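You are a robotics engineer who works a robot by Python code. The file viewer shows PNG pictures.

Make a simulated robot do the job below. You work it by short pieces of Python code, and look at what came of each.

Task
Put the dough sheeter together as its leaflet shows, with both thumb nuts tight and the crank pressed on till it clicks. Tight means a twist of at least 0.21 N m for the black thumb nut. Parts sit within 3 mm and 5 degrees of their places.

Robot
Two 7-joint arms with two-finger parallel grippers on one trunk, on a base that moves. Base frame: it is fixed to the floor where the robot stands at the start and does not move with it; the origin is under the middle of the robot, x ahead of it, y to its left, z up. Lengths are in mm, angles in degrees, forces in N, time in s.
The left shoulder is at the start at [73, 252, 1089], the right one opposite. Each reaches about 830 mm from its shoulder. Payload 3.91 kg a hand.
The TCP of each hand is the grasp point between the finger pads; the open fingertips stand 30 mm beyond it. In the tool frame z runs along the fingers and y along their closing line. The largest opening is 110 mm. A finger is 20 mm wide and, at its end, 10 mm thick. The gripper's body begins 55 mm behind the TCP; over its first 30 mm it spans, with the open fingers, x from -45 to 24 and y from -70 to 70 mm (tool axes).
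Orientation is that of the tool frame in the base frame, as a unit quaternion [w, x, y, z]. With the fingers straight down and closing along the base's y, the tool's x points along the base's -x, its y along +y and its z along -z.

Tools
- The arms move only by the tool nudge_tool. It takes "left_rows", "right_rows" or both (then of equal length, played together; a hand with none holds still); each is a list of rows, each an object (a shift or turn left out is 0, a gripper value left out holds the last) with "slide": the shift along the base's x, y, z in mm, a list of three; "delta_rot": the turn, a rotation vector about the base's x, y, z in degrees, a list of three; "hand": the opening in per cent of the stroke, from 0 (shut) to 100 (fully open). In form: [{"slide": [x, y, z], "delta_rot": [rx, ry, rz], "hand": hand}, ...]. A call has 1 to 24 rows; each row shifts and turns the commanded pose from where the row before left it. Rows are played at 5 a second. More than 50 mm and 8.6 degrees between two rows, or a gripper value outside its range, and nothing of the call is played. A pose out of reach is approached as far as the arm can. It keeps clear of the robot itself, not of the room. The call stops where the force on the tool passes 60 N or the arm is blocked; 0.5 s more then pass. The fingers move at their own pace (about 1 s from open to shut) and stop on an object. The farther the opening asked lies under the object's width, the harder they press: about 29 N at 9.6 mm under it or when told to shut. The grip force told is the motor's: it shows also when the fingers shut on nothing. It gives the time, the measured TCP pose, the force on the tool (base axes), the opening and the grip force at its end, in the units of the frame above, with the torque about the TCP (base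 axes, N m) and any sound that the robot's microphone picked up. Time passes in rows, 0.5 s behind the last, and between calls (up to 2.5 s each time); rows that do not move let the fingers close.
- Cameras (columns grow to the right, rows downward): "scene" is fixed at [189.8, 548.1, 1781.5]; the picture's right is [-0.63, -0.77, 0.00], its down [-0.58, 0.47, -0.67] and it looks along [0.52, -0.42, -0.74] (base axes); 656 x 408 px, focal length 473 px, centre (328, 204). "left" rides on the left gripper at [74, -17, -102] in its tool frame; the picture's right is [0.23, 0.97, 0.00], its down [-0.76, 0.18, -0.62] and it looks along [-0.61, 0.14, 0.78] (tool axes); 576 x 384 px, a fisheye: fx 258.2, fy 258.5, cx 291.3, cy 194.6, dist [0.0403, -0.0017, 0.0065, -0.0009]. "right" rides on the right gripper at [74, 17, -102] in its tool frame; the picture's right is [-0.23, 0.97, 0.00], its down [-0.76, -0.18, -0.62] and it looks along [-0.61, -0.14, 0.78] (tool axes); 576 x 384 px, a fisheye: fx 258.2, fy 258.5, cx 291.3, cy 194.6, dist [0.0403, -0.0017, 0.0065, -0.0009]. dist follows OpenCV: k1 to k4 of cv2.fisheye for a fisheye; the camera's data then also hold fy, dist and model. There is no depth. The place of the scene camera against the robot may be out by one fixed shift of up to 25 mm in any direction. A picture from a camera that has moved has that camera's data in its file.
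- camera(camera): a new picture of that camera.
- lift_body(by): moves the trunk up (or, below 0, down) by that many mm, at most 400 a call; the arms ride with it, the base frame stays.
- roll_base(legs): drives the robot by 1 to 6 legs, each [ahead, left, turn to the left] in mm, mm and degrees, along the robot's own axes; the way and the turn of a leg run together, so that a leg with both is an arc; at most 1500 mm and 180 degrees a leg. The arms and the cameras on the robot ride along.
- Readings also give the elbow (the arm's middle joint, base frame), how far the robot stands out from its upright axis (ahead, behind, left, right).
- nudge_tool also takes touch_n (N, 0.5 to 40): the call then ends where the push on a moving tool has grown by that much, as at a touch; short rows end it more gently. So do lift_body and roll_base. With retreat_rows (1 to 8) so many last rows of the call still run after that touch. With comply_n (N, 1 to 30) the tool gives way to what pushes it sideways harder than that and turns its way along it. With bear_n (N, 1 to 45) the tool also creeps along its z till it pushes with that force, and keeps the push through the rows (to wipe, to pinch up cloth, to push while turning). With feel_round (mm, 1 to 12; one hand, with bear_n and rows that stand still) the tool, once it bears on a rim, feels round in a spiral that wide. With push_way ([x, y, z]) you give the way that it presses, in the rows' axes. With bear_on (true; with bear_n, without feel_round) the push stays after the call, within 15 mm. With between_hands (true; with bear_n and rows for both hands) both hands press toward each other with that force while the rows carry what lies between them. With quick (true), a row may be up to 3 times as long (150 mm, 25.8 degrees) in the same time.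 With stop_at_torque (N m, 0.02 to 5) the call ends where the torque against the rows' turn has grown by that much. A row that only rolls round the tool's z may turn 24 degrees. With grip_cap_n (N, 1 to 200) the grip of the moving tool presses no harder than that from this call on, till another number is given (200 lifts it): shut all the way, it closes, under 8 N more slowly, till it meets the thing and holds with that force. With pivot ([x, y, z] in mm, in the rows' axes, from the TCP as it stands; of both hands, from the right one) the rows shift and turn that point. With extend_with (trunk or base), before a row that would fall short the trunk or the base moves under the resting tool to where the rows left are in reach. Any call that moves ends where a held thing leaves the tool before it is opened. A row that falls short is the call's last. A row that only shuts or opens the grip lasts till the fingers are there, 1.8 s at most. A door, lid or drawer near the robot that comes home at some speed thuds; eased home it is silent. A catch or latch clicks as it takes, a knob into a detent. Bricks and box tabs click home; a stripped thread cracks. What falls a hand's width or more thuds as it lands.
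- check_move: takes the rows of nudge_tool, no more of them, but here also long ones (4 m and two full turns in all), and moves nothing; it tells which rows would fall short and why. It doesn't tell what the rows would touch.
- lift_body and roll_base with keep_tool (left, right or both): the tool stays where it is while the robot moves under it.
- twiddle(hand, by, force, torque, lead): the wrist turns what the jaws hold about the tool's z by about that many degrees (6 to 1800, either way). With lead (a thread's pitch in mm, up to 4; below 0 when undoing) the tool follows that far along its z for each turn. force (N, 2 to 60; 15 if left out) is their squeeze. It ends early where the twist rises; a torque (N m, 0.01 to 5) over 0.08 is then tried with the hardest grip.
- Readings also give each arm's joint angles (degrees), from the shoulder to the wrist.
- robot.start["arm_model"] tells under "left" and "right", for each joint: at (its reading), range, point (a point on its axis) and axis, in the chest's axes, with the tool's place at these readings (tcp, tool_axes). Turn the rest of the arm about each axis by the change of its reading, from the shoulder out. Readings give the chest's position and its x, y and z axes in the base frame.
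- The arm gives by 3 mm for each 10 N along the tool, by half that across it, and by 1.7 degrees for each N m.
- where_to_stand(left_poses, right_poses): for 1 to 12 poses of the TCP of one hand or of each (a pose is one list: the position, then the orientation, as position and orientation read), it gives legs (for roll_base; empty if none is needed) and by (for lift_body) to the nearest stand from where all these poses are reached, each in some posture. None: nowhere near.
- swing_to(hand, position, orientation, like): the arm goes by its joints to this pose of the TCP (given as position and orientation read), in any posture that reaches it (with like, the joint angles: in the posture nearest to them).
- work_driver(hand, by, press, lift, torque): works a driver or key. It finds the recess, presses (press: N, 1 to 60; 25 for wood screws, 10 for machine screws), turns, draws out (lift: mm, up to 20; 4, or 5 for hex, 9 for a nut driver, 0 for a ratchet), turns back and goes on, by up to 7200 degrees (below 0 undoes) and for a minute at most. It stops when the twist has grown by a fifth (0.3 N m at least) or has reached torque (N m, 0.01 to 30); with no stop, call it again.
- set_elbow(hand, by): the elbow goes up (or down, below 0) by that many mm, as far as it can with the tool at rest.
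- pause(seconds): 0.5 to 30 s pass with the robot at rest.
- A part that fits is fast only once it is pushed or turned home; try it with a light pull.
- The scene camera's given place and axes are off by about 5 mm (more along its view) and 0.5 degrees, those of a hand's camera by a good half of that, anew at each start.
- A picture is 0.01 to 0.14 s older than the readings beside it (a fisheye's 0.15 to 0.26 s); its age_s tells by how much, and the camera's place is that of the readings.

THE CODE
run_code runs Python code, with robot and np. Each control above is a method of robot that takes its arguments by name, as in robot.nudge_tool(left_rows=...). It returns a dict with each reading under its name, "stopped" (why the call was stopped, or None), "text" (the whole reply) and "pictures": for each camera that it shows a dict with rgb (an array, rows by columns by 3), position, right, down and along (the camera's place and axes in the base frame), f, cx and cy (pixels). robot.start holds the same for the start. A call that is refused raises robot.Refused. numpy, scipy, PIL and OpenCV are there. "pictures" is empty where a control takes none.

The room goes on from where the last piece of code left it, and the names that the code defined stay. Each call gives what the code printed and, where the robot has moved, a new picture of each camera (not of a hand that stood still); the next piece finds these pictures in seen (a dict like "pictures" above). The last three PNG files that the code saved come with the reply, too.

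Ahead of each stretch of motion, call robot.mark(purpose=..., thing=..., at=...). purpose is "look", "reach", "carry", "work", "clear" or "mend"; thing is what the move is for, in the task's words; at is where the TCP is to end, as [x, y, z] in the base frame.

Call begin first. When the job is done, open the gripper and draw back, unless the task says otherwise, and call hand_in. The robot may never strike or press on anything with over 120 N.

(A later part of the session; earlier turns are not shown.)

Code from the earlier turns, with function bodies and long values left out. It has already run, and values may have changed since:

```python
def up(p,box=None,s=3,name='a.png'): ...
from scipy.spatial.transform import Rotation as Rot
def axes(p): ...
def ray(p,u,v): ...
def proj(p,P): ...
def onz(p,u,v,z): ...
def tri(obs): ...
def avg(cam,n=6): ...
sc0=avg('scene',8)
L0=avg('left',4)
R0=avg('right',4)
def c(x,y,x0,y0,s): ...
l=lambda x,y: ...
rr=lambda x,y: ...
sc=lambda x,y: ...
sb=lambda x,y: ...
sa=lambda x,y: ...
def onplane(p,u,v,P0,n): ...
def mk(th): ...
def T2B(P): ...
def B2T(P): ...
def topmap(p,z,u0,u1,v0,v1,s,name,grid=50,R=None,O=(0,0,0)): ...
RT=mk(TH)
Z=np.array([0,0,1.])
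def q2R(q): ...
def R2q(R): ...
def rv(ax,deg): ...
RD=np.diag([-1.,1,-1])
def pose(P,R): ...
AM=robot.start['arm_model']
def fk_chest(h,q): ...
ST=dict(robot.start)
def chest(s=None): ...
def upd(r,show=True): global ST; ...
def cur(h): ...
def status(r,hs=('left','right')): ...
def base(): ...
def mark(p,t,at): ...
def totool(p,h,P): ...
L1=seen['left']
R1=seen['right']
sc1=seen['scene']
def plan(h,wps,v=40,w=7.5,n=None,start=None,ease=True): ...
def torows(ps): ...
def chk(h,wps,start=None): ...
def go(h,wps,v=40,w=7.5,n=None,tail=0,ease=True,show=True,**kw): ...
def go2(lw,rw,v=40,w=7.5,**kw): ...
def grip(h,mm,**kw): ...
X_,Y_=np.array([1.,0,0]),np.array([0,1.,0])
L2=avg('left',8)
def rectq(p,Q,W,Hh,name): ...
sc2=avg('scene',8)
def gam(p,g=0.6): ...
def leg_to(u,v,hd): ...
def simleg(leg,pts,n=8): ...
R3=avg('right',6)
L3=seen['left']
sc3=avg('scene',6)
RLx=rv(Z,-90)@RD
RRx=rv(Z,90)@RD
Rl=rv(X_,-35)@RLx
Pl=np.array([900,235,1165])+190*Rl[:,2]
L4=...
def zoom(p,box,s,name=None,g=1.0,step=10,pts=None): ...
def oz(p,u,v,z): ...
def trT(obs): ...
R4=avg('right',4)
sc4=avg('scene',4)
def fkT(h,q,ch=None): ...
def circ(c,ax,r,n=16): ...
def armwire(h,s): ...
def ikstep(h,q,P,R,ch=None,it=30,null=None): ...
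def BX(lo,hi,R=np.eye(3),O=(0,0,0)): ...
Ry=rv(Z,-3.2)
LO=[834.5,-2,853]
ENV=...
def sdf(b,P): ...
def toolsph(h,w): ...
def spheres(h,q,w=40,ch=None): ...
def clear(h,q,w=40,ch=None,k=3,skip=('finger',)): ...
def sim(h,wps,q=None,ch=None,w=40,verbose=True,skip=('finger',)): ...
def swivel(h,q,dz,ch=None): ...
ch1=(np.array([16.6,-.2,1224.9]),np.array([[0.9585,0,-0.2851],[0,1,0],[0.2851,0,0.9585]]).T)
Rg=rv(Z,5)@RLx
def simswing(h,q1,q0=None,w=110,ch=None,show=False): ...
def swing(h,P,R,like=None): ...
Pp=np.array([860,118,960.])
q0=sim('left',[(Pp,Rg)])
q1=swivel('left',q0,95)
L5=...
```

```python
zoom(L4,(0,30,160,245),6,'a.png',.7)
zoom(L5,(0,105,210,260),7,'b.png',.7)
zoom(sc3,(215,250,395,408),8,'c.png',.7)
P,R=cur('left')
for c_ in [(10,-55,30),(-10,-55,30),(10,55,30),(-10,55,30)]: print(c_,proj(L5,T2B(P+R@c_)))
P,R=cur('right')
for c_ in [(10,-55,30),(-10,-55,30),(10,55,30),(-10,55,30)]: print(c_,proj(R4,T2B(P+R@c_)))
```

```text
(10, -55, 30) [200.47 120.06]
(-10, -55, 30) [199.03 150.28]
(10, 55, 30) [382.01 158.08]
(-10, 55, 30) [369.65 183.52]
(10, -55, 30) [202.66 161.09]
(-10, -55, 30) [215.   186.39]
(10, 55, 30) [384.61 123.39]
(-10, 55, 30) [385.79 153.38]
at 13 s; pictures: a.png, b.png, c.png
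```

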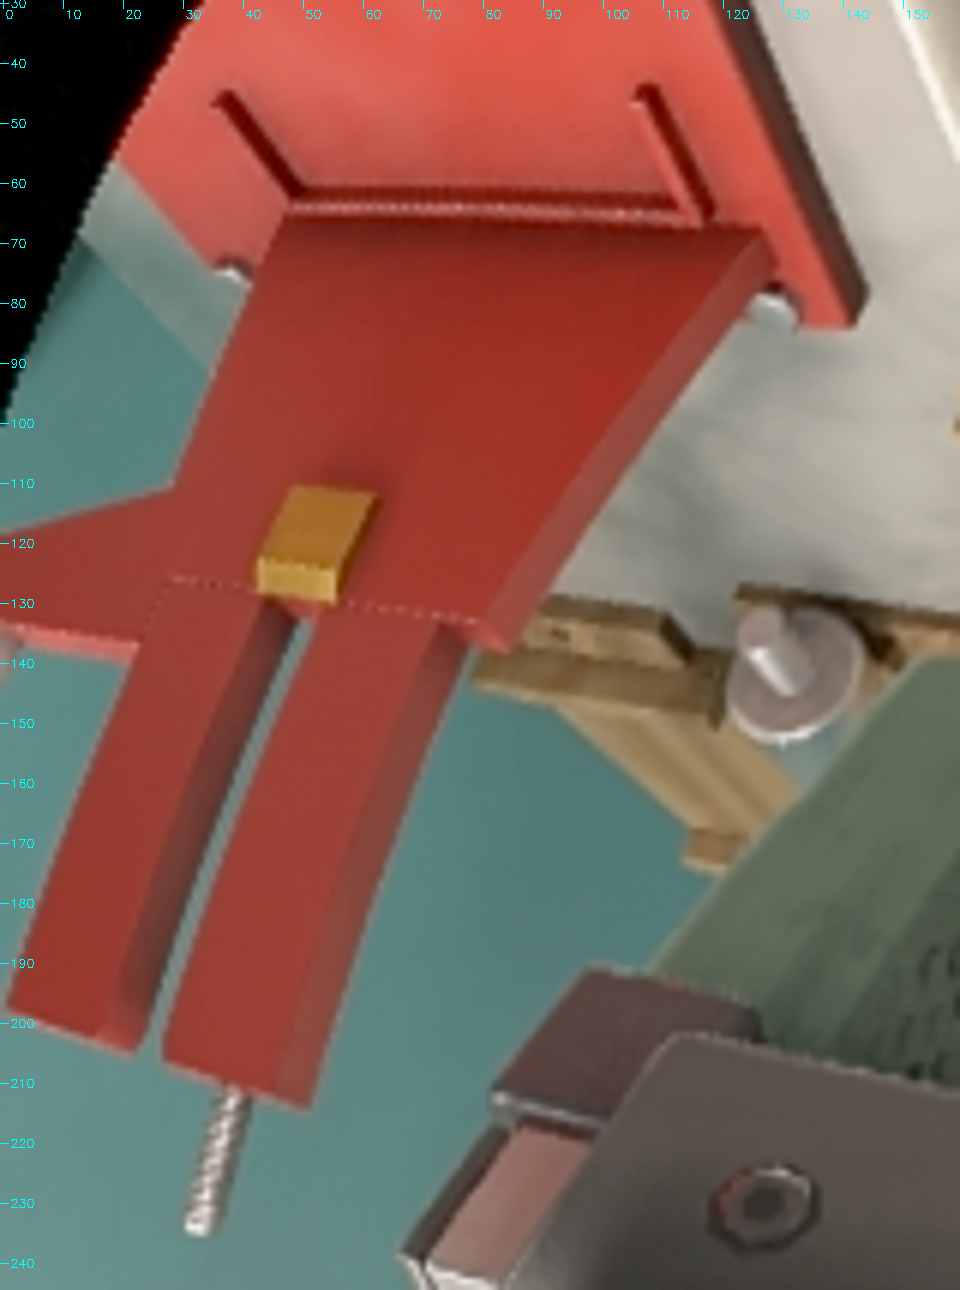

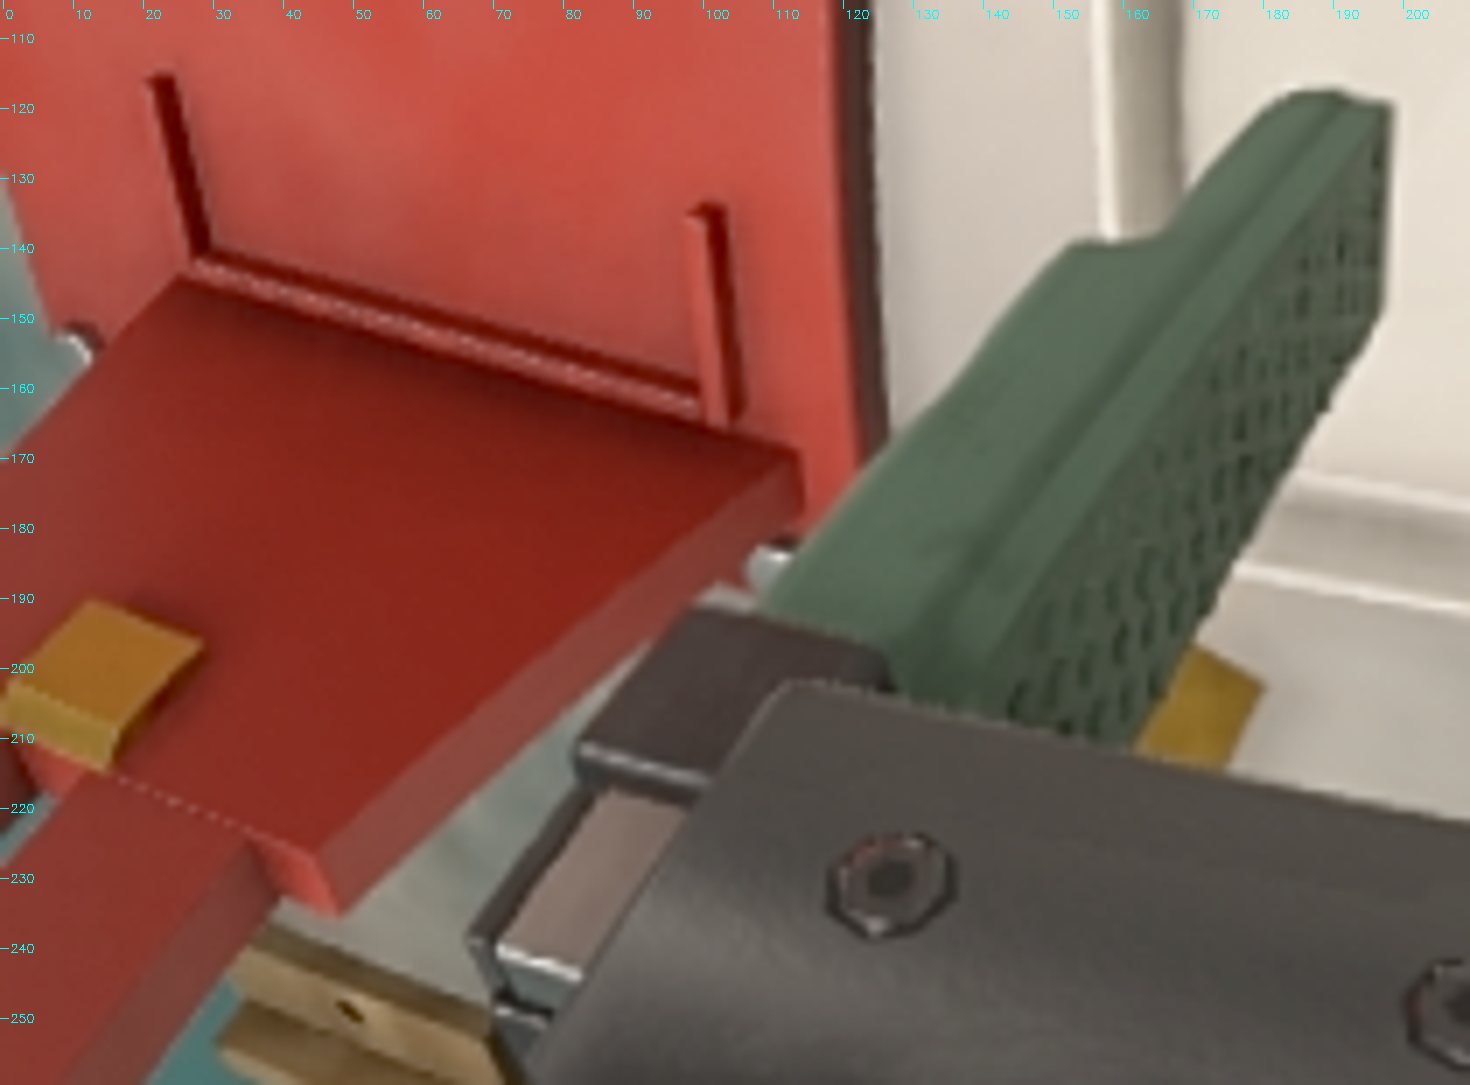

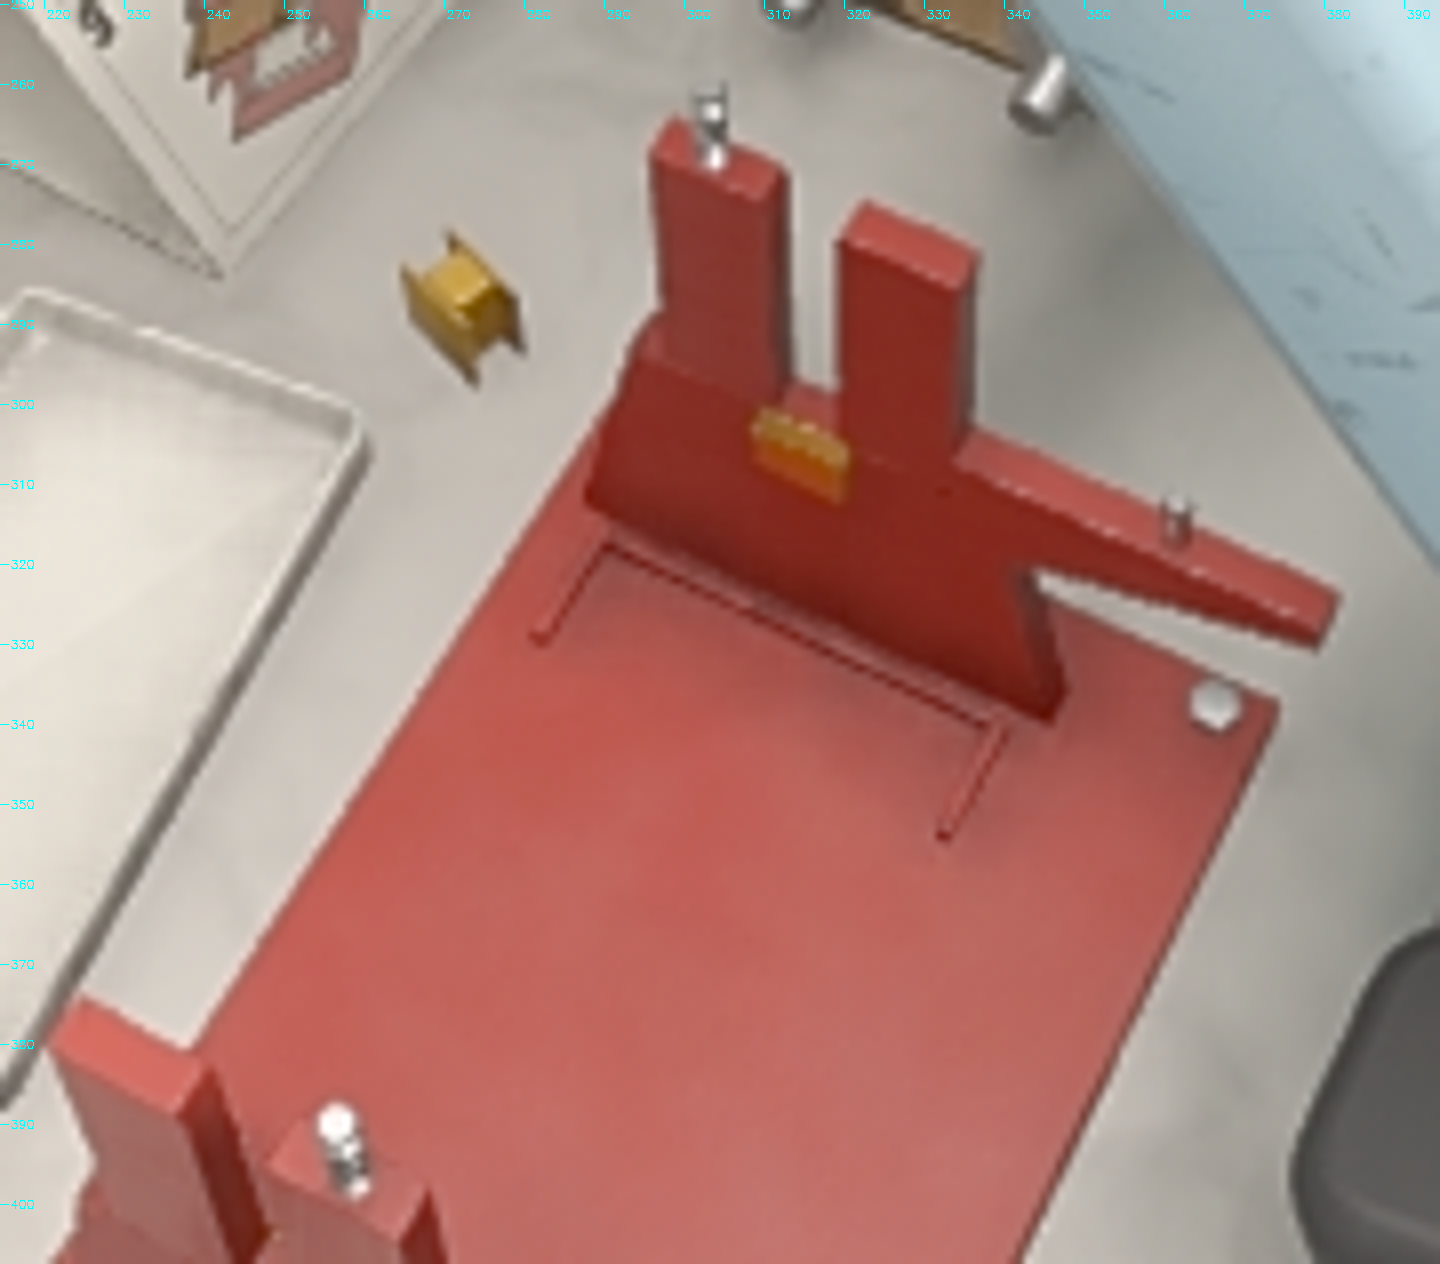

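```python
zoom(L0,(430,105,560,295),7,'a.png',.7)
zoom(L1,(295,85,510,245),7,'b.png',.7)
zoom(R3,(310,0,530,150),7,'c.png',.8)
```

```text
at 13 s; pictures: a.png, b.png, c.png
```

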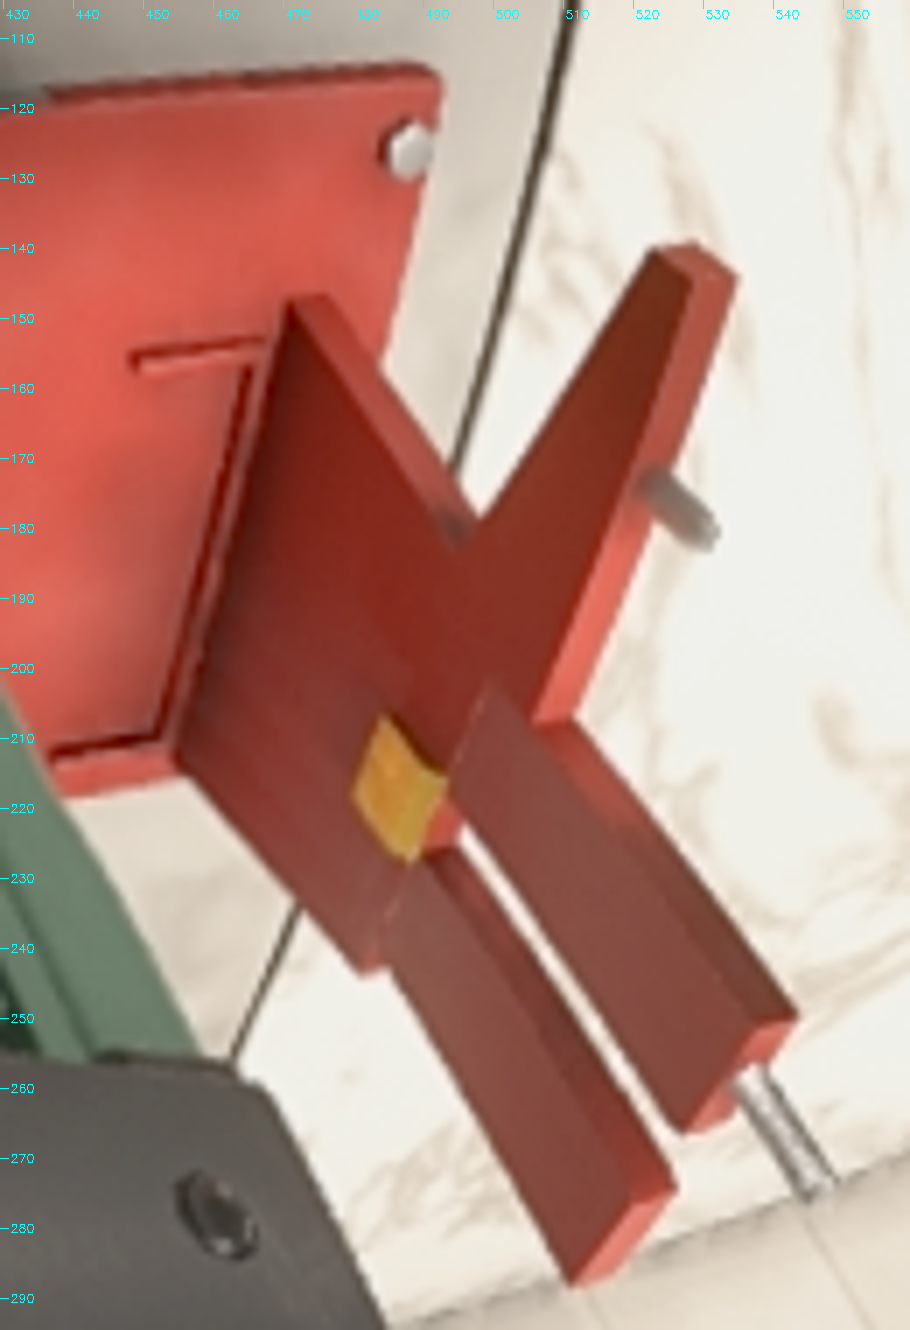

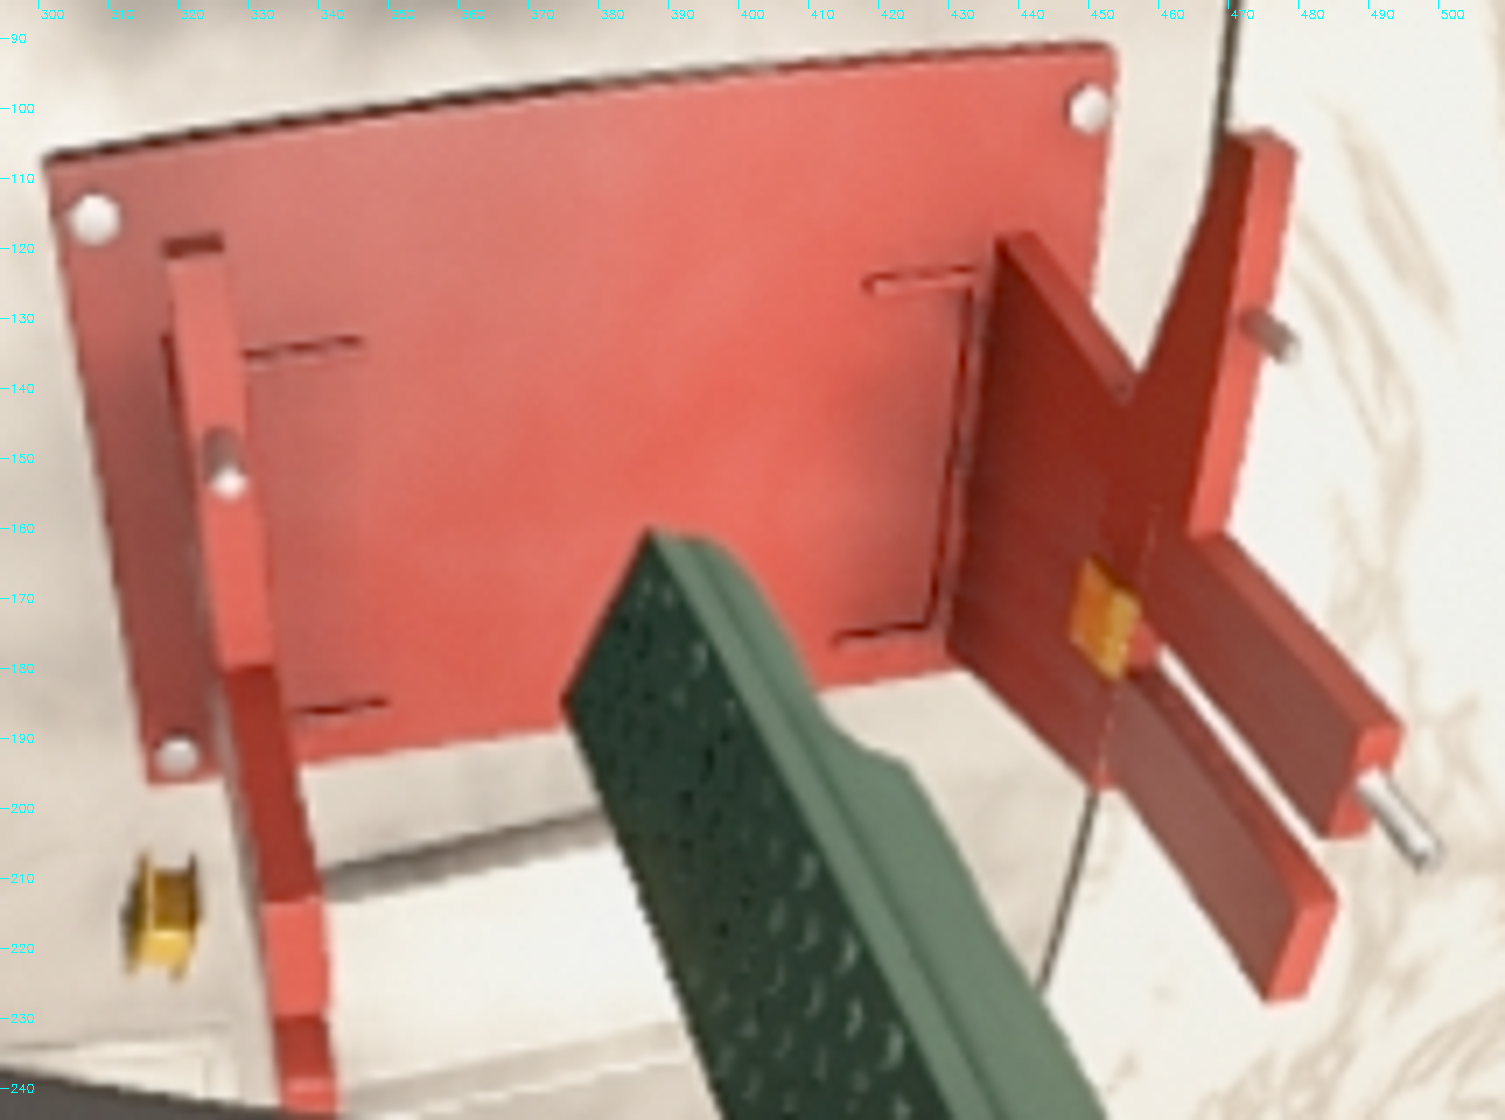

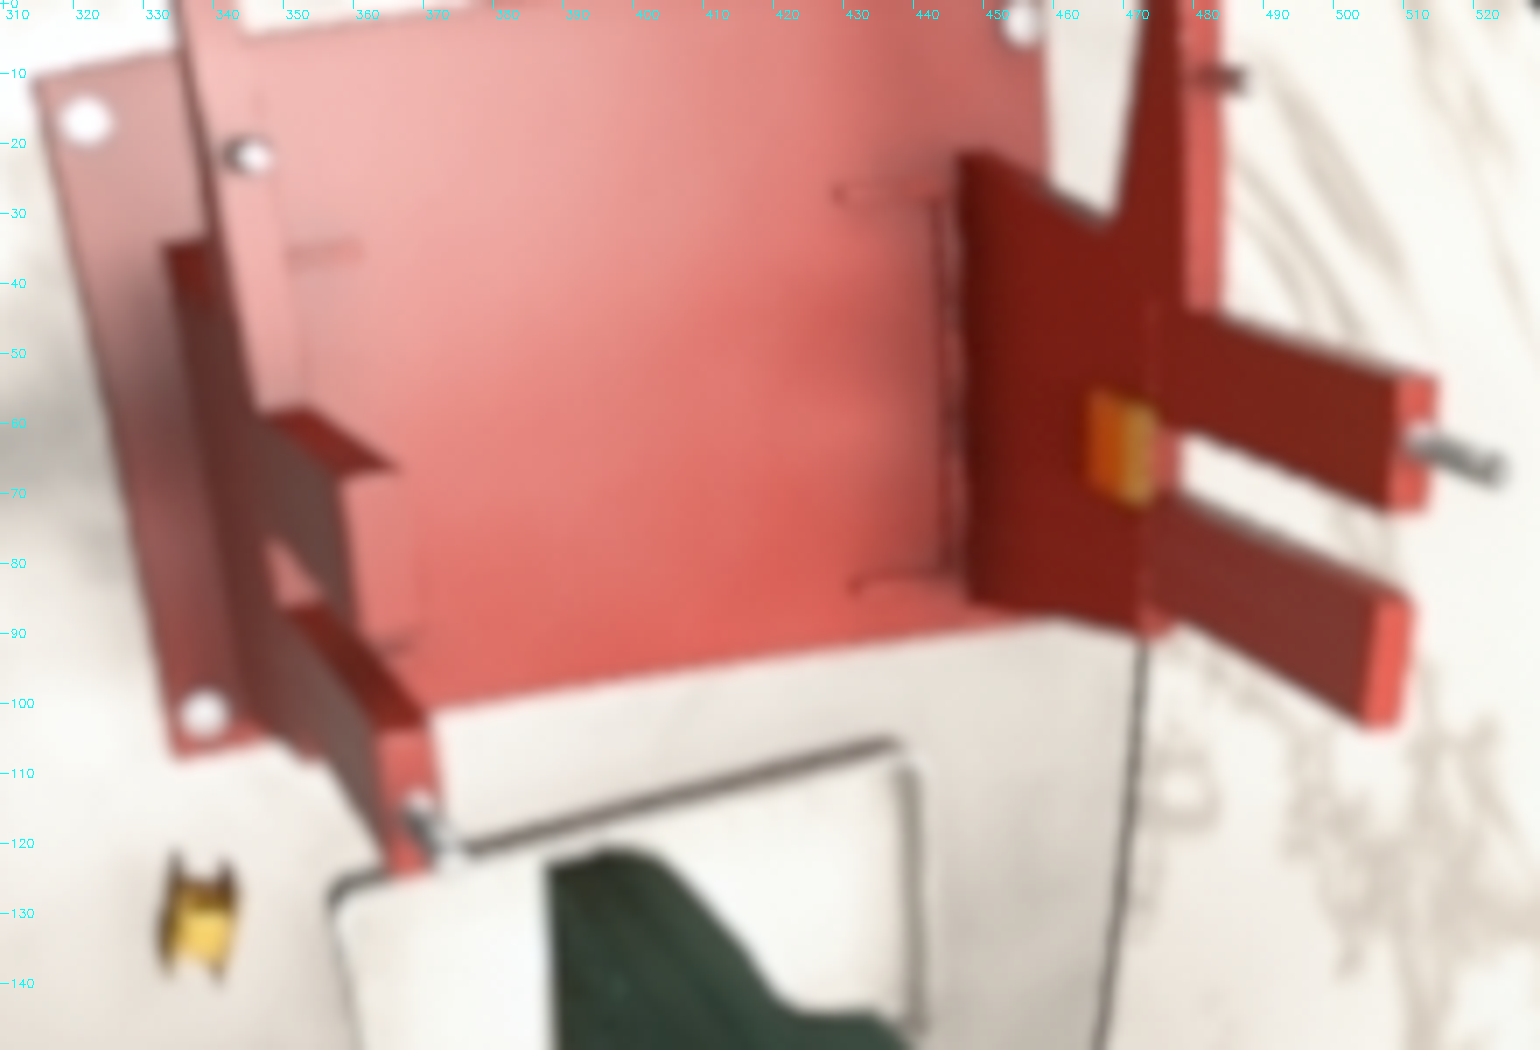

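```python
from scipy.optimize import least_squares
for p in (L0,L1,L2,L3,L4,L5): p['cam']='left'
for p in (R0,R1,R3,R4): p['cam']='right'
for p in (sc0,sc1,sc2,sc3,sc4): p['cam']='scene'
OBS=[]
def add(p,x0,y0,s,d):
    for k,(x,y) in d.items(): OBS.append((p,k,x/s+x0-.5,y/s+y0-.5))
add(L4,0,30,6,{'-po,-bi,zt':(6,1003),'-sl,-bo,zt':(137,1057),'sl,-bi,zt':(162,1057),'po,-bo,zt':(311,1110),'st,-bm,zst':(198,1233),'ab,-bi,zp':(762,229),'sh,-bi,zs':(481,623),'sh,-bo,zs':(511,651),'a1,-pb,zp':(853,328),'a1,-pb,z0':(870,294),'-pa,-pi_,zs':(256,563),'pa,-pi_,zs':(334,571)})
add(L5,0,105,7,{'ab,-bi,zp':(797,452),'-ab,-bi,zp':(180,280),'sh,-bi,zs':(316,856),'sh,-bo,zs':(341,916),'ro,-rb,zp':(725,205),'ri,-rb,zr':(686,215),'-ri,-rb,zp':(172,75),'-ri,-rbi,zp':(211,247)})
add(sc3,215,250,8,{'po,-bi,zt':(648,158),'po,-bo,zt':(673,116),'sl,-bi,zt':(762,203),'sl,-bo,zt':(786,165),'-sl,-bi,zt':(838,240),'-sl,-bo,zt':(863,200),'-po,-bi,zt':(959,293),'-po,-bo,zt':(980,253),'po,bi,zt':(82,995),'po,bo,zt':(47,1046),'sl,bi,zt':(211,1062),'sl,bo,zt':(178,1117),'-sl,bo,zt':(268,1164),'-po,bi,zt':(430,1184),'-po,bo,zt':(399,1242),'-st,bm,zst':(337,1120),'st,-bm,zst':(710,98),'ab,-bi,zp':(585,501),'-ab,-bi,zp':(1052,725),'a0,-pb,zp':(1279,703),'b0,-bb,zb':(1216,703),'aa,-bo,za':(1340,592),'aa,-bi,za':(1321,627),'pt,-bm,zpt':(1178,505)})
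add(L0,430,105,7,{'-po,bi,zt':(757,1021),'-po,bo,zt':(798,1015),'-sl,bi,zt':(682,1135),'sl,bi,zt':(641,1192),'sl,bo,zt':(679,1187),'po,bi,zt':(570,1289),'po,bo,zt':(607,1283),'-st,bm,zst':(820,1190),'-ab,bi,zp':(289,296),'-ab,bo,zp':(325,293),'ab,bi,zp':(174,760),'sh,bi,zs':(361,976),'aa,bi,za':(695,281),'aa,bo,za':(738,276),'-po,bi,zar':(533,723),'-po,bo,zar':(576,718),'pt,bm,zpt':(708,538),'b0,bb,zb':(410,151),'a0,pb,zp':(442,80)})
add(L0,280,90,4,{'b0,-bb,zb':(134,225),'b1,-bb,zb':(183,573),'a1,-pb,zp':(164,589),'pt,-bm,zpt':(243,487)})
add(L1,295,85,7,{'-po,bi,zt':(1364,729),'-po,bo,zt':(1404,724),'-sl,bi,zt':(1323,839),'sl,bi,zt':(1299,903),'sl,bo,zt':(1337,899),'po,bi,zt':(1264,1003),'po,bo,zt':(1302,998),'-st,bm,zst':(1428,855),'-ab,bi,zp':(997,235),'ab,bi,zp':(945,650),'aa,bi,za':(1255,155),'aa,bo,za':(1297,151),'-po,bi,zar':(1187,536),'-po,bo,zar':(1227,531),'pt,bm,zpt':(1290,350),'pt,-bm,zpt':(229,483),'b0,-bb,zb':(95,219),'b0,bb,zb':(1090,108),'b1,-bb,zb':(178,756),'a0,-pb,zp':(44,163),'a0,pb,zp':(1116,54),'a1,-pb,zp':(148,785),'-po,-bo,zt':(262,900),'-po,-bi,zt':(321,895),'-sl,-bo,zt':(273,1019),'-sl,-bi,zt':(329,1014),'-po,-bo,zar':(220,669),'-po,-bi,zar':(274,664),'aa,-bo,za':(166,257),'aa,-bi,za':(224,251)})
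add(R3,310,0,7,{'-po,bi,zt':(1398,376),'-po,bo,zt':(1440,375),'-sl,bi,zt':(1386,514),'-sl,bo,zt':(1427,511),'sl,bi,zt':(1377,599),'sl,bo,zt':(1415,597),'po,bi,zt':(1362,730),'po,bo,zt':(1400,727),'-st,bm,zst':(1497,471),'-ab,bi,zp':(955,152),'ab,bi,zp':(967,601),'b0,-bb,zb':(87,121),'b1,-bb,zb':(204,714),'a0,-pb,zp':(31,80),'a1,-pb,zp':(172,762),'pt,-bm,zpt':(255,157),'pt,bm,zpt':(1240,80),'-po,-bo,zt':(338,477),'-po,-bi,zt':(404,470),'sl,-bo,zt':(378,733),'sl,-bi,zt':(433,726)})
add(R0,240,40,4,{'b0,-bb,zb':(1032,361),'st,-bm,zst':(1320,798),'a1,-pb,zp':(1047,605)})
M0=dict(uc=632,vc=126,yaw=0,po=40,sl=9,bi=110,bo=125,zt=1048,st=25,zst=1073,ab=68,zp=862,sh=50,zs=970,a0=-125,a1=75,pb=148,z0=853,pa=12,pi_=107,ro=60,ri=57,rb=70,rbi=103,zr=865,b0=-110,b1=60,bb=135,zb=867,aa=-135,za=1005,zar=985,pt=-95,zpt=1010)
CAMT={'left':np.array([74,-17,-102.]),'right':np.array([74,17,-102.])}
def corr(p,c6):
    q=dict(p);A=axes(p);q['position']=np.array(p['position'])+c6[:3]@A;A2=Rot.from_rotvec(np.radians(c6[3:])).as_matrix()@A
    q['right'],q['down'],q['along']=A2;return q
P,R=cur('left');FING=[(L5,P,R,s,uv) for s,uv in [((10,-1),(198.4,119.2)),((-10,-1),(197,149.2)),((10,1),(387.3,159.7)),((-10,1),(374.5,184.5))]]
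P,R=cur('right');FING+=[(R4,P,R,s,uv) for s,uv in [((10,1),(387.1,122.8))]]
def solve(show=True):
    global M,CAL
    keys=list(M0);pics=list({id(o[0]):o[0] for o in OBS if o[0]['cam']!='scene'}.values());pid={id(p):i for i,p in enumerate(pics)}
    code={k:compile('('+k+')','m','eval') for _,k,_,_ in OBS}
    def unpack(x):
        m=dict(zip(keys,x));m['bm']=(m['bi']+m['bo'])/2;n=len(keys)
        return m,dict(left=x[n:n+6],right=x[n+6:n+12],scene=x[n+12:n+18]),x[n+18:n+20],x[n+20:].reshape(-1,6)
    def res(x):
        m,cal,f,pp=unpack(x);Rm=mk(np.radians(m['yaw']));out=[];cache={}
        for p,k,u,v in OBS:
            if id(p) not in cache: cache[id(p)]=corr(p,cal[p['cam']]+(pp[pid[id(p)]] if id(p) in pid else 0))
            out+=list((proj(cache[id(p)],T2B(Rm@eval(code[k],{},m)+[m['uc'],m['vc'],0]))-[u,v])/.45)
        for p,P,R,s,uv in FING: out+=list((proj(corr(p,cal[p['cam']]),T2B(P+R@[s[0],s[1]*(55+f[0]),30+f[1]]))-uv)/.7)
        for k,sg in (('left',[3,3,4,.3,.3,.3]),('right',[3,3,4,.3,.3,.3]),('scene',[14,14,16,.5,.5,.5])): out+=list(cal[k]/sg)
        return np.r_[out,f/[2,1],(pp/[.5,.5,.5,.08,.08,.08]).ravel()]
    s=least_squares(res,np.r_[[M0[k] for k in keys],np.zeros(20+6*len(pics))].astype(float),loss='soft_l1')
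    M,CAL,f,pp=unpack(s.x);sd=np.sqrt(np.diag(np.linalg.pinv(s.jac.T@s.jac)))
    if show:
        print({k:(round(float(M[k]),1),round(float(e),1)) for k,e in zip(keys,sd)});print(CAL,f);print(pp)
        e=s.fun[:2*len(OBS)].reshape(-1,2)*.45;print('rms',np.sqrt((e**2).mean()),[(OBS[i][0]['cam'],OBS[i][1],e[i].round(1)) for i in np.where(np.abs(e).max(1)>1.1)[0]])
solve()
def C(p): return corr(p,CAL[p['cam']])
zoom(R4,(170,110,420,210),6,'a.png',.6)
```

```text
{'uc': (625.8, 0.9), 'vc': (121.7, 0.8), 'yaw': (0.4, 0.1), 'po': (40.0, 0.2), 'sl': (9.7, 0.2), 'bi': (111.4, 0.3), 'bo': (122.5, 0.3), 'zt': (1047.5, 1.5), 'st': (25.8, 0.4), 'zst': (1073.3, 1.5), 'ab': (69.5, 0.3), 'zp': (861.3, 1.4), 'sh': (49.7, 0.5), 'zs': (955.7, 1.4), 'a0': (-120.0, 0.6), 'a1': (78.4, 0.6), 'pb': (144.8, 0.5), 'z0': (851.0, 1.5), 'pa': (11.6, 1.5), 'pi_': (107.7, 1.8), 'ro': (60.9, 0.6), 'ri': (57.5, 0.5), 'rb': (70.5, 0.6), 'rbi': (102.5, 0.8), 'zr': (866.3, 1.6), 'b0': (-106.1, 0.6), 'b1': (63.8, 1.0), 'bb': (134.6, 0.4), 'zb': (866.1, 1.7), 'aa': (-135.2, 0.5), 'za': (971.7, 1.4), 'zar': (972.1, 1.5), 'pt': (-95.5, 0.5), 'zpt': (988.2, 1.5)}
{'left': array([-1.12,  0.23,  1.96, -0.25, -0.03,  0.3 ]), 'right': array([ 1.25, -1.03,  2.35, -0.1 ,  0.01, -0.08]), 'scene': array([ 6.52,  3.85,  3.19, -0.25, -0.01,  0.4 ])} [1.85 0.19]
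[[ 0.24  0.38  0.08 -0.   -0.02  0.26]
 [-0.03 -0.24 -0.07 -0.    0.   -0.04]
 [-0.19  0.24  0.03  0.05  0.05  0.07]
 [-0.06  0.08  0.13 -0.03 -0.03 -0.11]
 [ 0.18 -0.92 -0.1  -0.06 -0.02 -0.01]
 [-0.1  -0.05 -0.02  0.01  0.01  0.02]]
rms 0.4164843604289359 [('left', '-pa,-pi_,zs', array([-0.8,  2.4])), ('left', 'pa,-pi_,zs', array([-0.6,  2.9])), ('left', 'po,bo,zt', array([ 0.6, -1.4]))]
at 13 s; pictures: a.png
```

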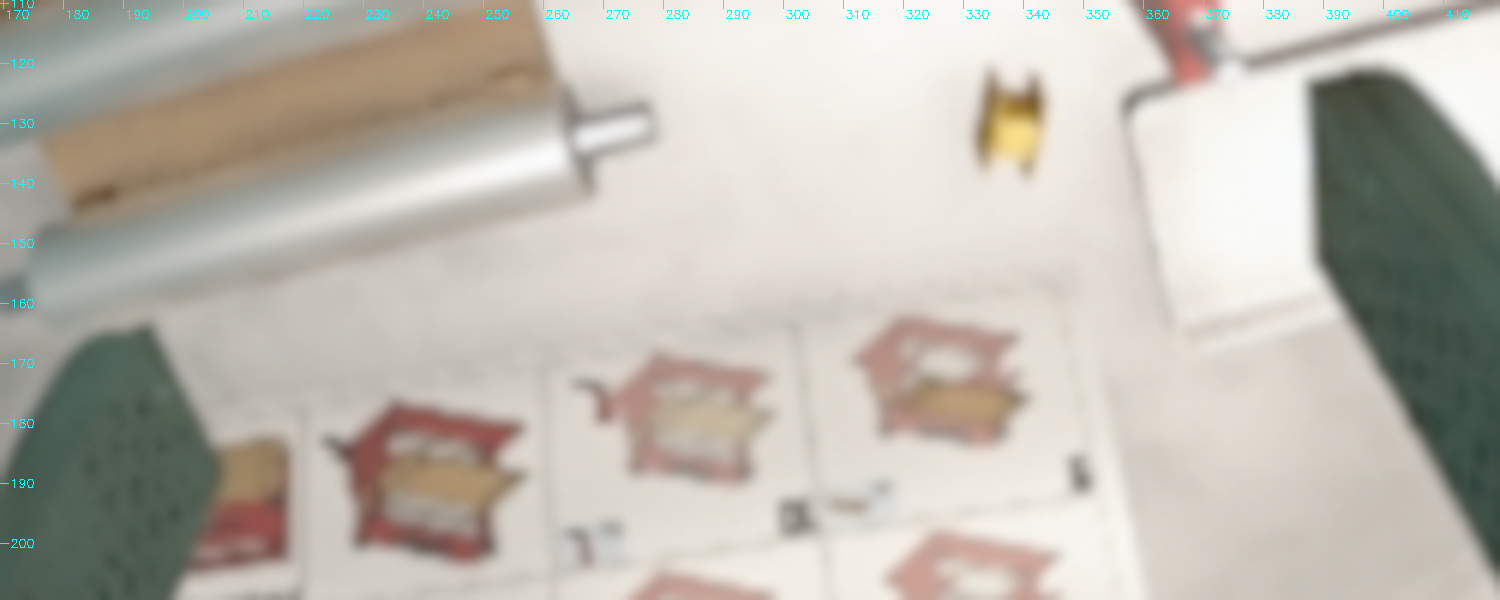

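```python
P,R=cur('right');FING=FING[:4]+[(R4,P,R,s,uv) for s,uv in [((10,1),(387.5,122.8)),((-10,1),(389,153.2)),((10,-1),(194.8,163.7)),((-10,-1),(206.5,187.8))]]
OBS=[o for o in OBS if 'pi_' not in o[1]];M0.pop('pa');M0.pop('pi_')
solve()
def oz(p,u,v,z): return B2T(onz(C(p),u,v,z))
def trT(obs):
    X,e=tri([(C(p),u,v) for p,u,v in obs]); return B2T(X).round(1),e
def snap(cam,n=4):
    p=avg(cam,n);p['cam']=cam
    if cam!='scene': p['P'],p['R']=cur(cam);p['w']=ST[cam+'_gripper_width']
    return p
def MP(a,b,z): return mk(np.radians(M['yaw']))@np.array([a,b,z],float)+[M['uc'],M['vc'],0]
print(trT([(L4,167,74.3),(sc3,260.3,301)]),trT([(L4,261.5,82.3),(sc3,217,284.7),(L5,270.5,202)]))
for z in (868,871,874): print(z,[oz(L5,*uv,z).round(1) for uv in [(270.5,202),(315,2),(294,90),(156.5,100),(158.5,5),(180,186)]],[oz(sc3,*uv,z).round(1) for uv in [(217,284.7),(260.3,301),(213.3,386),(165.3,365.3)]])
topmap(C(L5),871,730,900,0,200,6,'a.png',10)
topmap(C(L4),871,730,900,0,200,6,'b.png',10)
topmap(C(sc3),871,730,900,0,240,6,'c.png',10)
```

```text
{'uc': (625.3, 0.8), 'vc': (122.1, 0.7), 'yaw': (0.5, 0.1), 'po': (40.0, 0.2), 'sl': (9.7, 0.2), 'bi': (111.4, 0.3), 'bo': (122.5, 0.3), 'zt': (1047.7, 1.4), 'st': (25.8, 0.4), 'zst': (1073.5, 1.4), 'ab': (69.5, 0.3), 'zp': (861.6, 1.3), 'sh': (50.0, 0.4), 'zs': (956.5, 1.3), 'a0': (-120.0, 0.6), 'a1': (78.6, 0.7), 'pb': (144.8, 0.5), 'z0': (851.0, 1.5), 'ro': (61.0, 0.6), 'ri': (57.7, 0.6), 'rb': (70.7, 0.6), 'rbi': (102.6, 0.8), 'zr': (866.8, 1.5), 'b0': (-106.1, 0.6), 'b1': (63.7, 1.1), 'bb': (134.5, 0.4), 'zb': (866.4, 1.6), 'aa': (-135.2, 0.5), 'za': (972.1, 1.4), 'zar': (972.4, 1.4), 'pt': (-95.5, 0.5), 'zpt': (988.5, 1.4)}
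{'left': array([-1.1 ,  0.22,  1.21, -0.24, -0.04,  0.33]), 'right': array([ 1.57, -0.96,  3.16, -0.12, -0.09, -0.03]), 'scene': array([ 7.14,  4.22,  2.99, -0.26,  0.03,  0.46])} [2.4  0.44]
[[ 0.23  0.55  0.15  0.01 -0.03  0.14]
 [ 0.01 -0.26 -0.16 -0.01  0.   -0.05]
 [-0.1   0.18  0.2   0.04  0.04  0.08]
 [ 0.04  0.01  0.33 -0.03 -0.04 -0.09]
 [ 0.03 -1.01 -0.44 -0.09 -0.02 -0.  ]
 [-0.13 -0.   -0.02  0.02  0.02  0.01]]
rms 0.33570686836776376 [('left', '-po,-bi,zt', array([-0.2,  1.3])), ('left', 'po,bo,zt', array([ 0.6, -1.5]))]
(array([758.2,  21.2, 874.1]), [0.5, 0.5]) (array([865.4,  32.4, 874.7]), [1.5, 1.0, 0.9])
868 [array([867.4,  27.1, 868. ]), array([847.2, 203.8, 868. ]), array([854.3, 137.8, 868. ]), array([748.1, 100.9, 868. ]), array([739.6, 176. , 868. ]), array([776.4,  17.8, 868. ])] [array([869.7,  28.5, 868. ]), array([761. ,  18.1, 868. ]), array([738.7, 216.2, 868. ]), array([847.4, 227.3, 868. ])]
871 [array([866.9,  29.5, 871. ]), array([847. , 203.5, 871. ]), array([854.1, 138.6, 871. ]), array([749.5, 102.3, 871. ]), array([741.1, 176.2, 871. ]), array([777.3,  20.5, 871. ])] [array([868.1,  29.8, 871. ]), array([759.8,  19.4, 871. ]), array([737.5, 216.9, 871. ]), array([845.9, 228. , 871. ])]
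874 [array([866.4,  32. , 874. ]), array([846.9, 203.3, 874. ]), array([853.8, 139.3, 874. ]), array([750.8, 103.6, 874. ]), array([742.6, 176.3, 874. ]), array([778.3,  23.1, 874. ])] [array([866.5,  31.1, 874. ]), array([758.6,  20.8, 874. ]), array([736.3, 217.6, 874. ]), array([844.4, 228.6, 874. ])]
at 13 s; pictures: a.png, b.png, c.png
```

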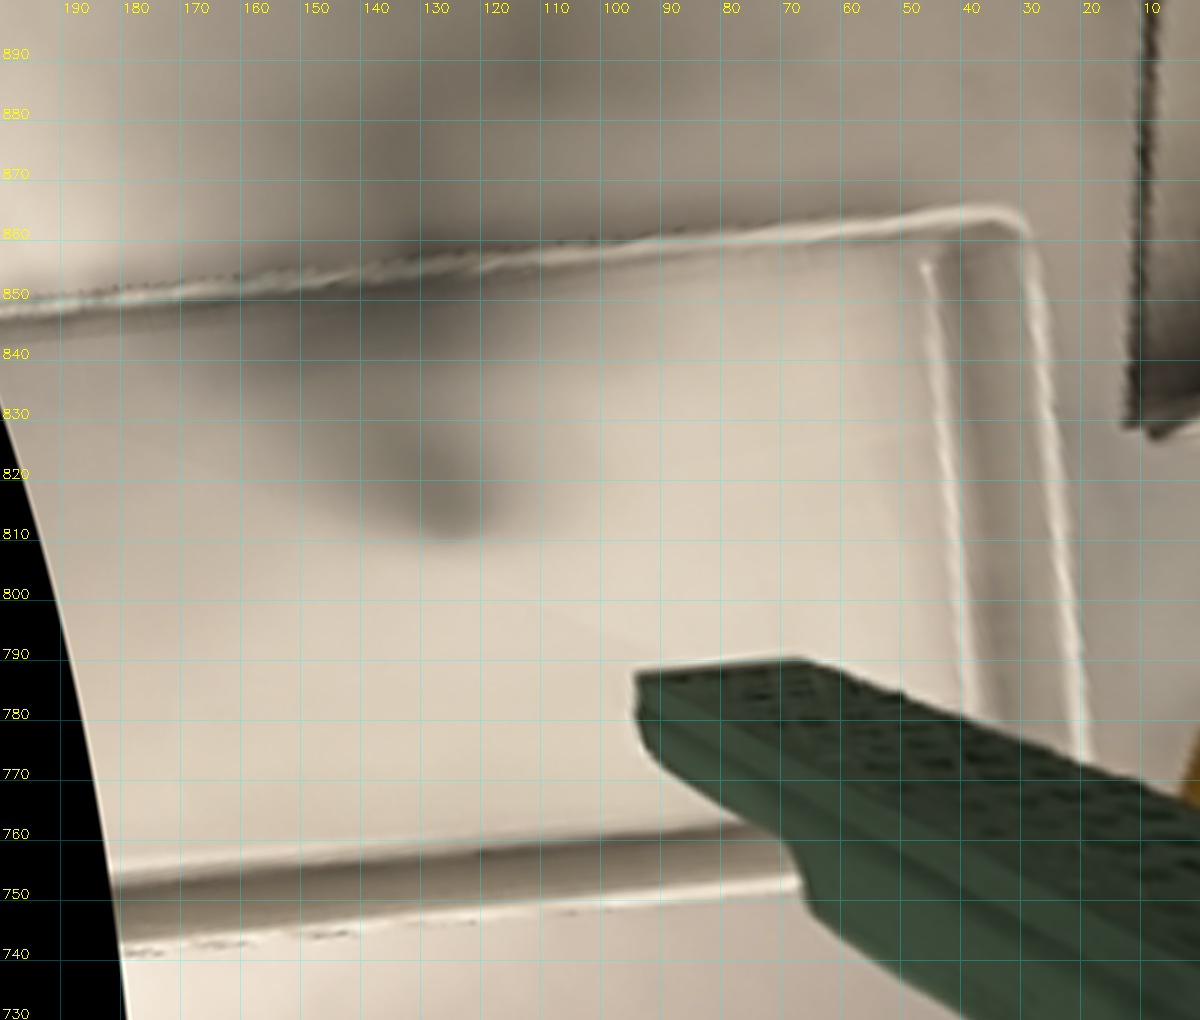

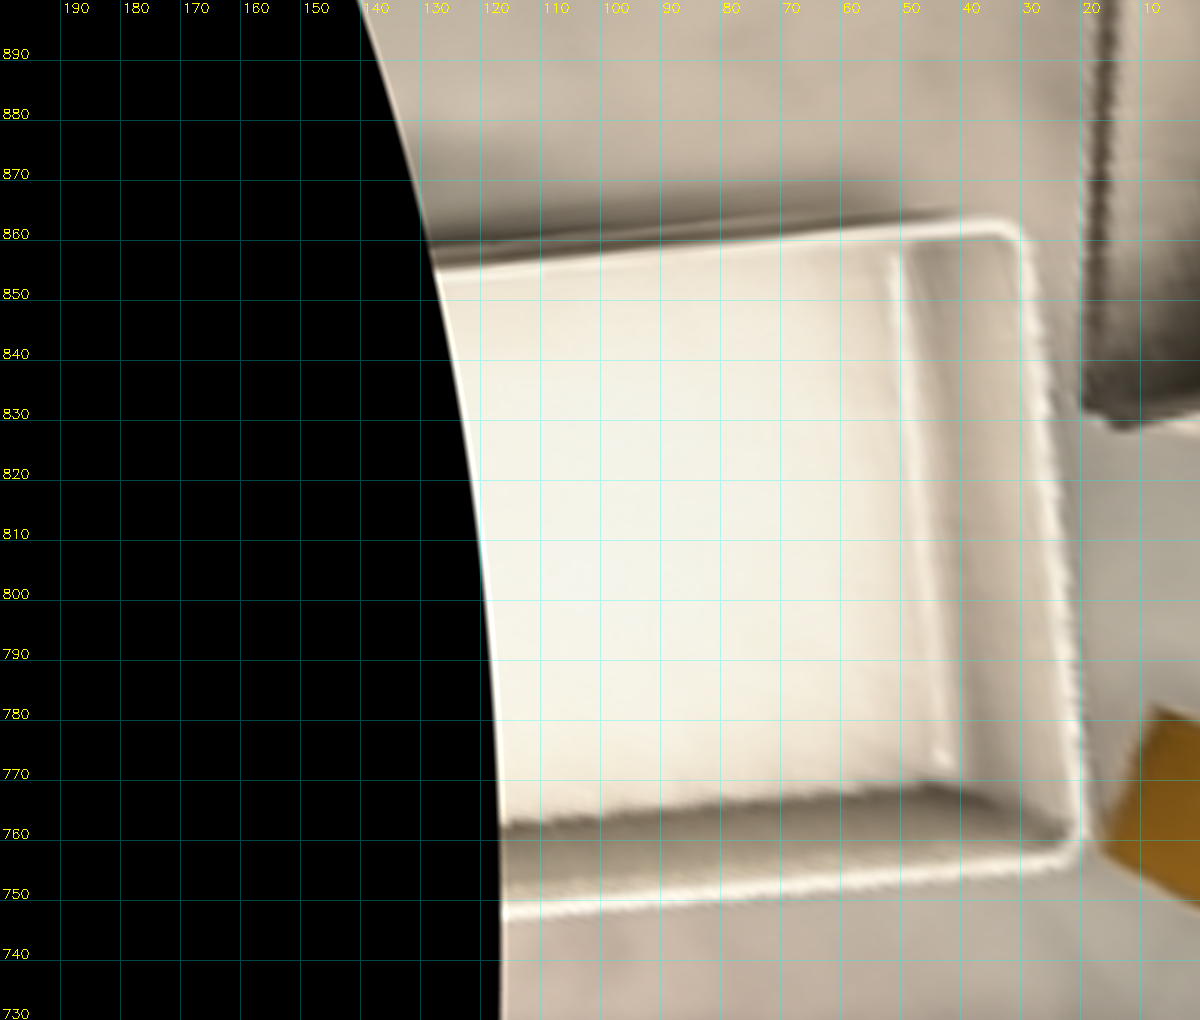

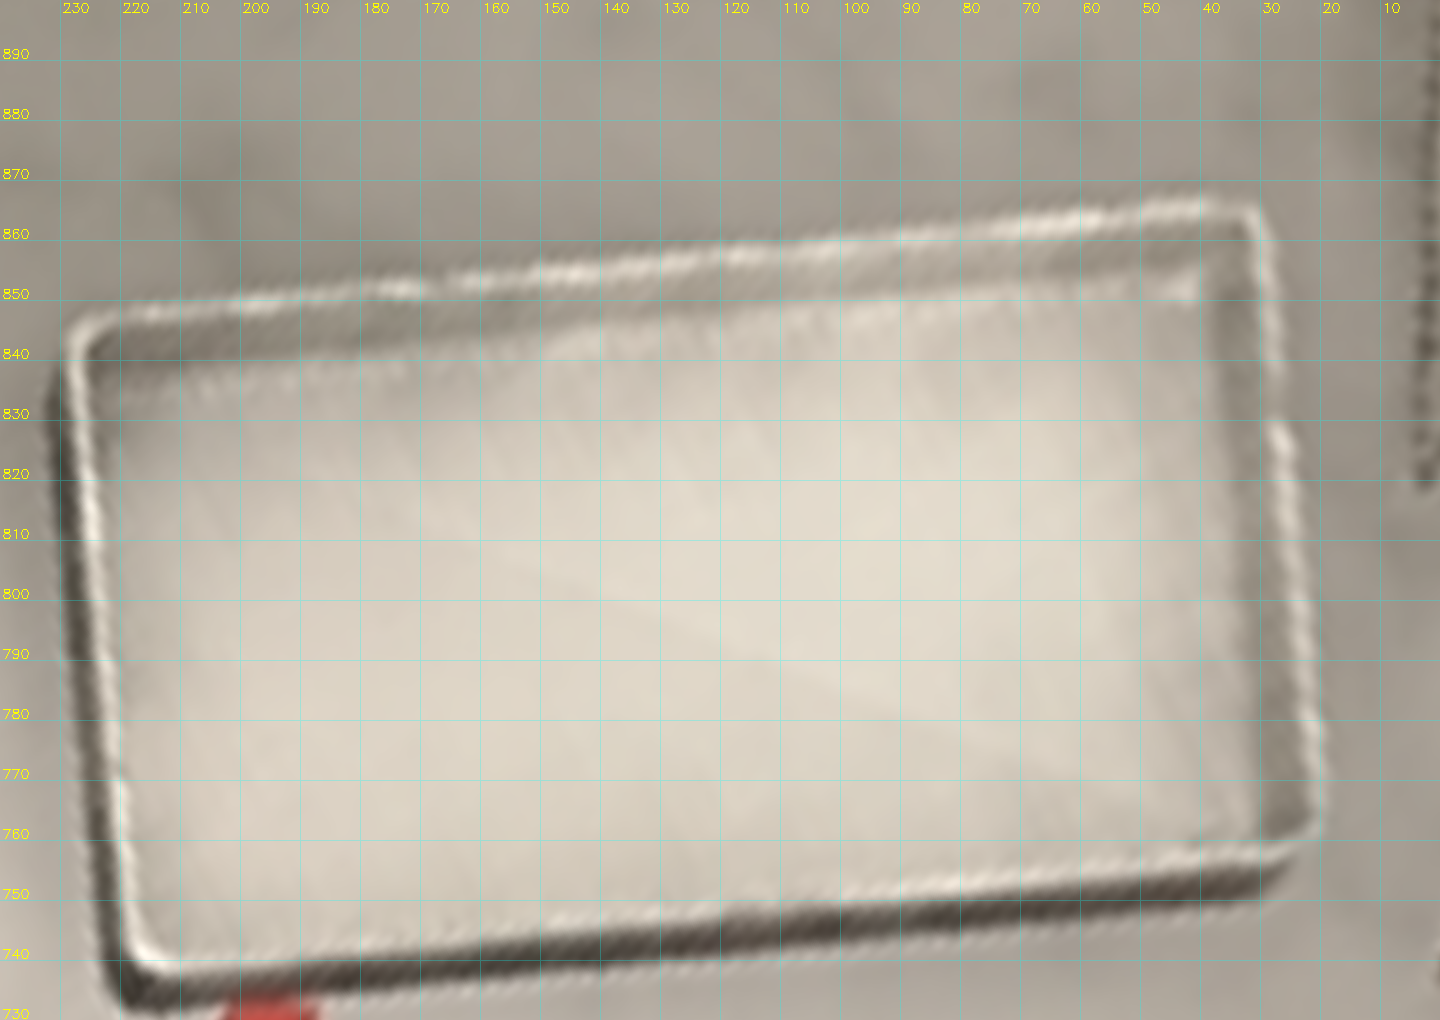

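```python
RM=mk(np.radians(M['yaw']));OM=[M['uc'],M['vc'],0]
for s,nm in((-1,'R'),(1,'L')):
    b=sorted([s*111.4,s*122.5])
    ENV['cheek'+nm]=BX([-40,b[0],860],[40,b[1],1048],RM,OM);ENV['low'+nm]=BX([-62,b[0],860],[62,b[1],957],RM,OM);ENV['arm'+nm]=BX([-135,b[0],940],[-40,b[1],980],RM,OM)
    ENV['stud'+nm]=BX([-s*26-3,s*117-3,1048],[-s*26+3,s*117+3,1074],RM,OM)
Rg=rv(Z,5.9)@RLx
mark('reach','tray',[857,114.6,887.5])
r=go('left',[([858,115.5,925],Rg,30),([857,114.6,887.5],Rg,30)],v=18)
if not r['stopped'] and abs(ST['left_wrist_force'][2])<4:
    r=grip('left',0)
    mark('carry','tray',[857,114.6,925])
    r=go('left',[([850,113,925],Rg)],v=15)
    L6=snap('left');zoom(L6,(0,0,576,280),2.6,'a.png',1,20)
```

```text
t 14.6 stopped: None | left joints allow a turn about the tool's z of: [130.0, -220.0]
  l P [857.5 114.8 888.8] z [ 0.   -0.01 -1.  ] y [0.99 0.11 0.  ] F [ 0.4 -0.2  0.5] T [ 0.   -0.02 -0.02] w 29.7 g 0.1 el [ 631.  294. 1191.] q [105, -4, -123, 44, 114, -66, -40]
t 15.4 stopped: None | left joints allow a turn about the tool's z of: [130.0, -220.0]
  l P [857.5 114.9 888.8] z [ 0.   -0.01 -1.  ] y [0.99 0.1  0.  ] F [ 0.1 -0.5  0.7] T [ 0.01 -0.04 -0.06] w 2.6 g 28.7 el [ 631.  294. 1191.] q [105, -4, -123, 44, 114, -66, -40]
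t 16.5 stopped: None | left joints allow a turn about the tool's z of: [130.0, -210.0]
  l P [849.7 113.1 923.5] z [ 0.  0. -1.] y [0.99 0.11 0.  ] F [-0.3 -0.9 -1.8] T [-0.03 -0.1   0.03] w 2.6 g 29.0 el [ 636.  305. 1219.] q [109, -1, -122, 51, 113, -68, -37]
at 17 s; pictures: scene, left, a.png
```

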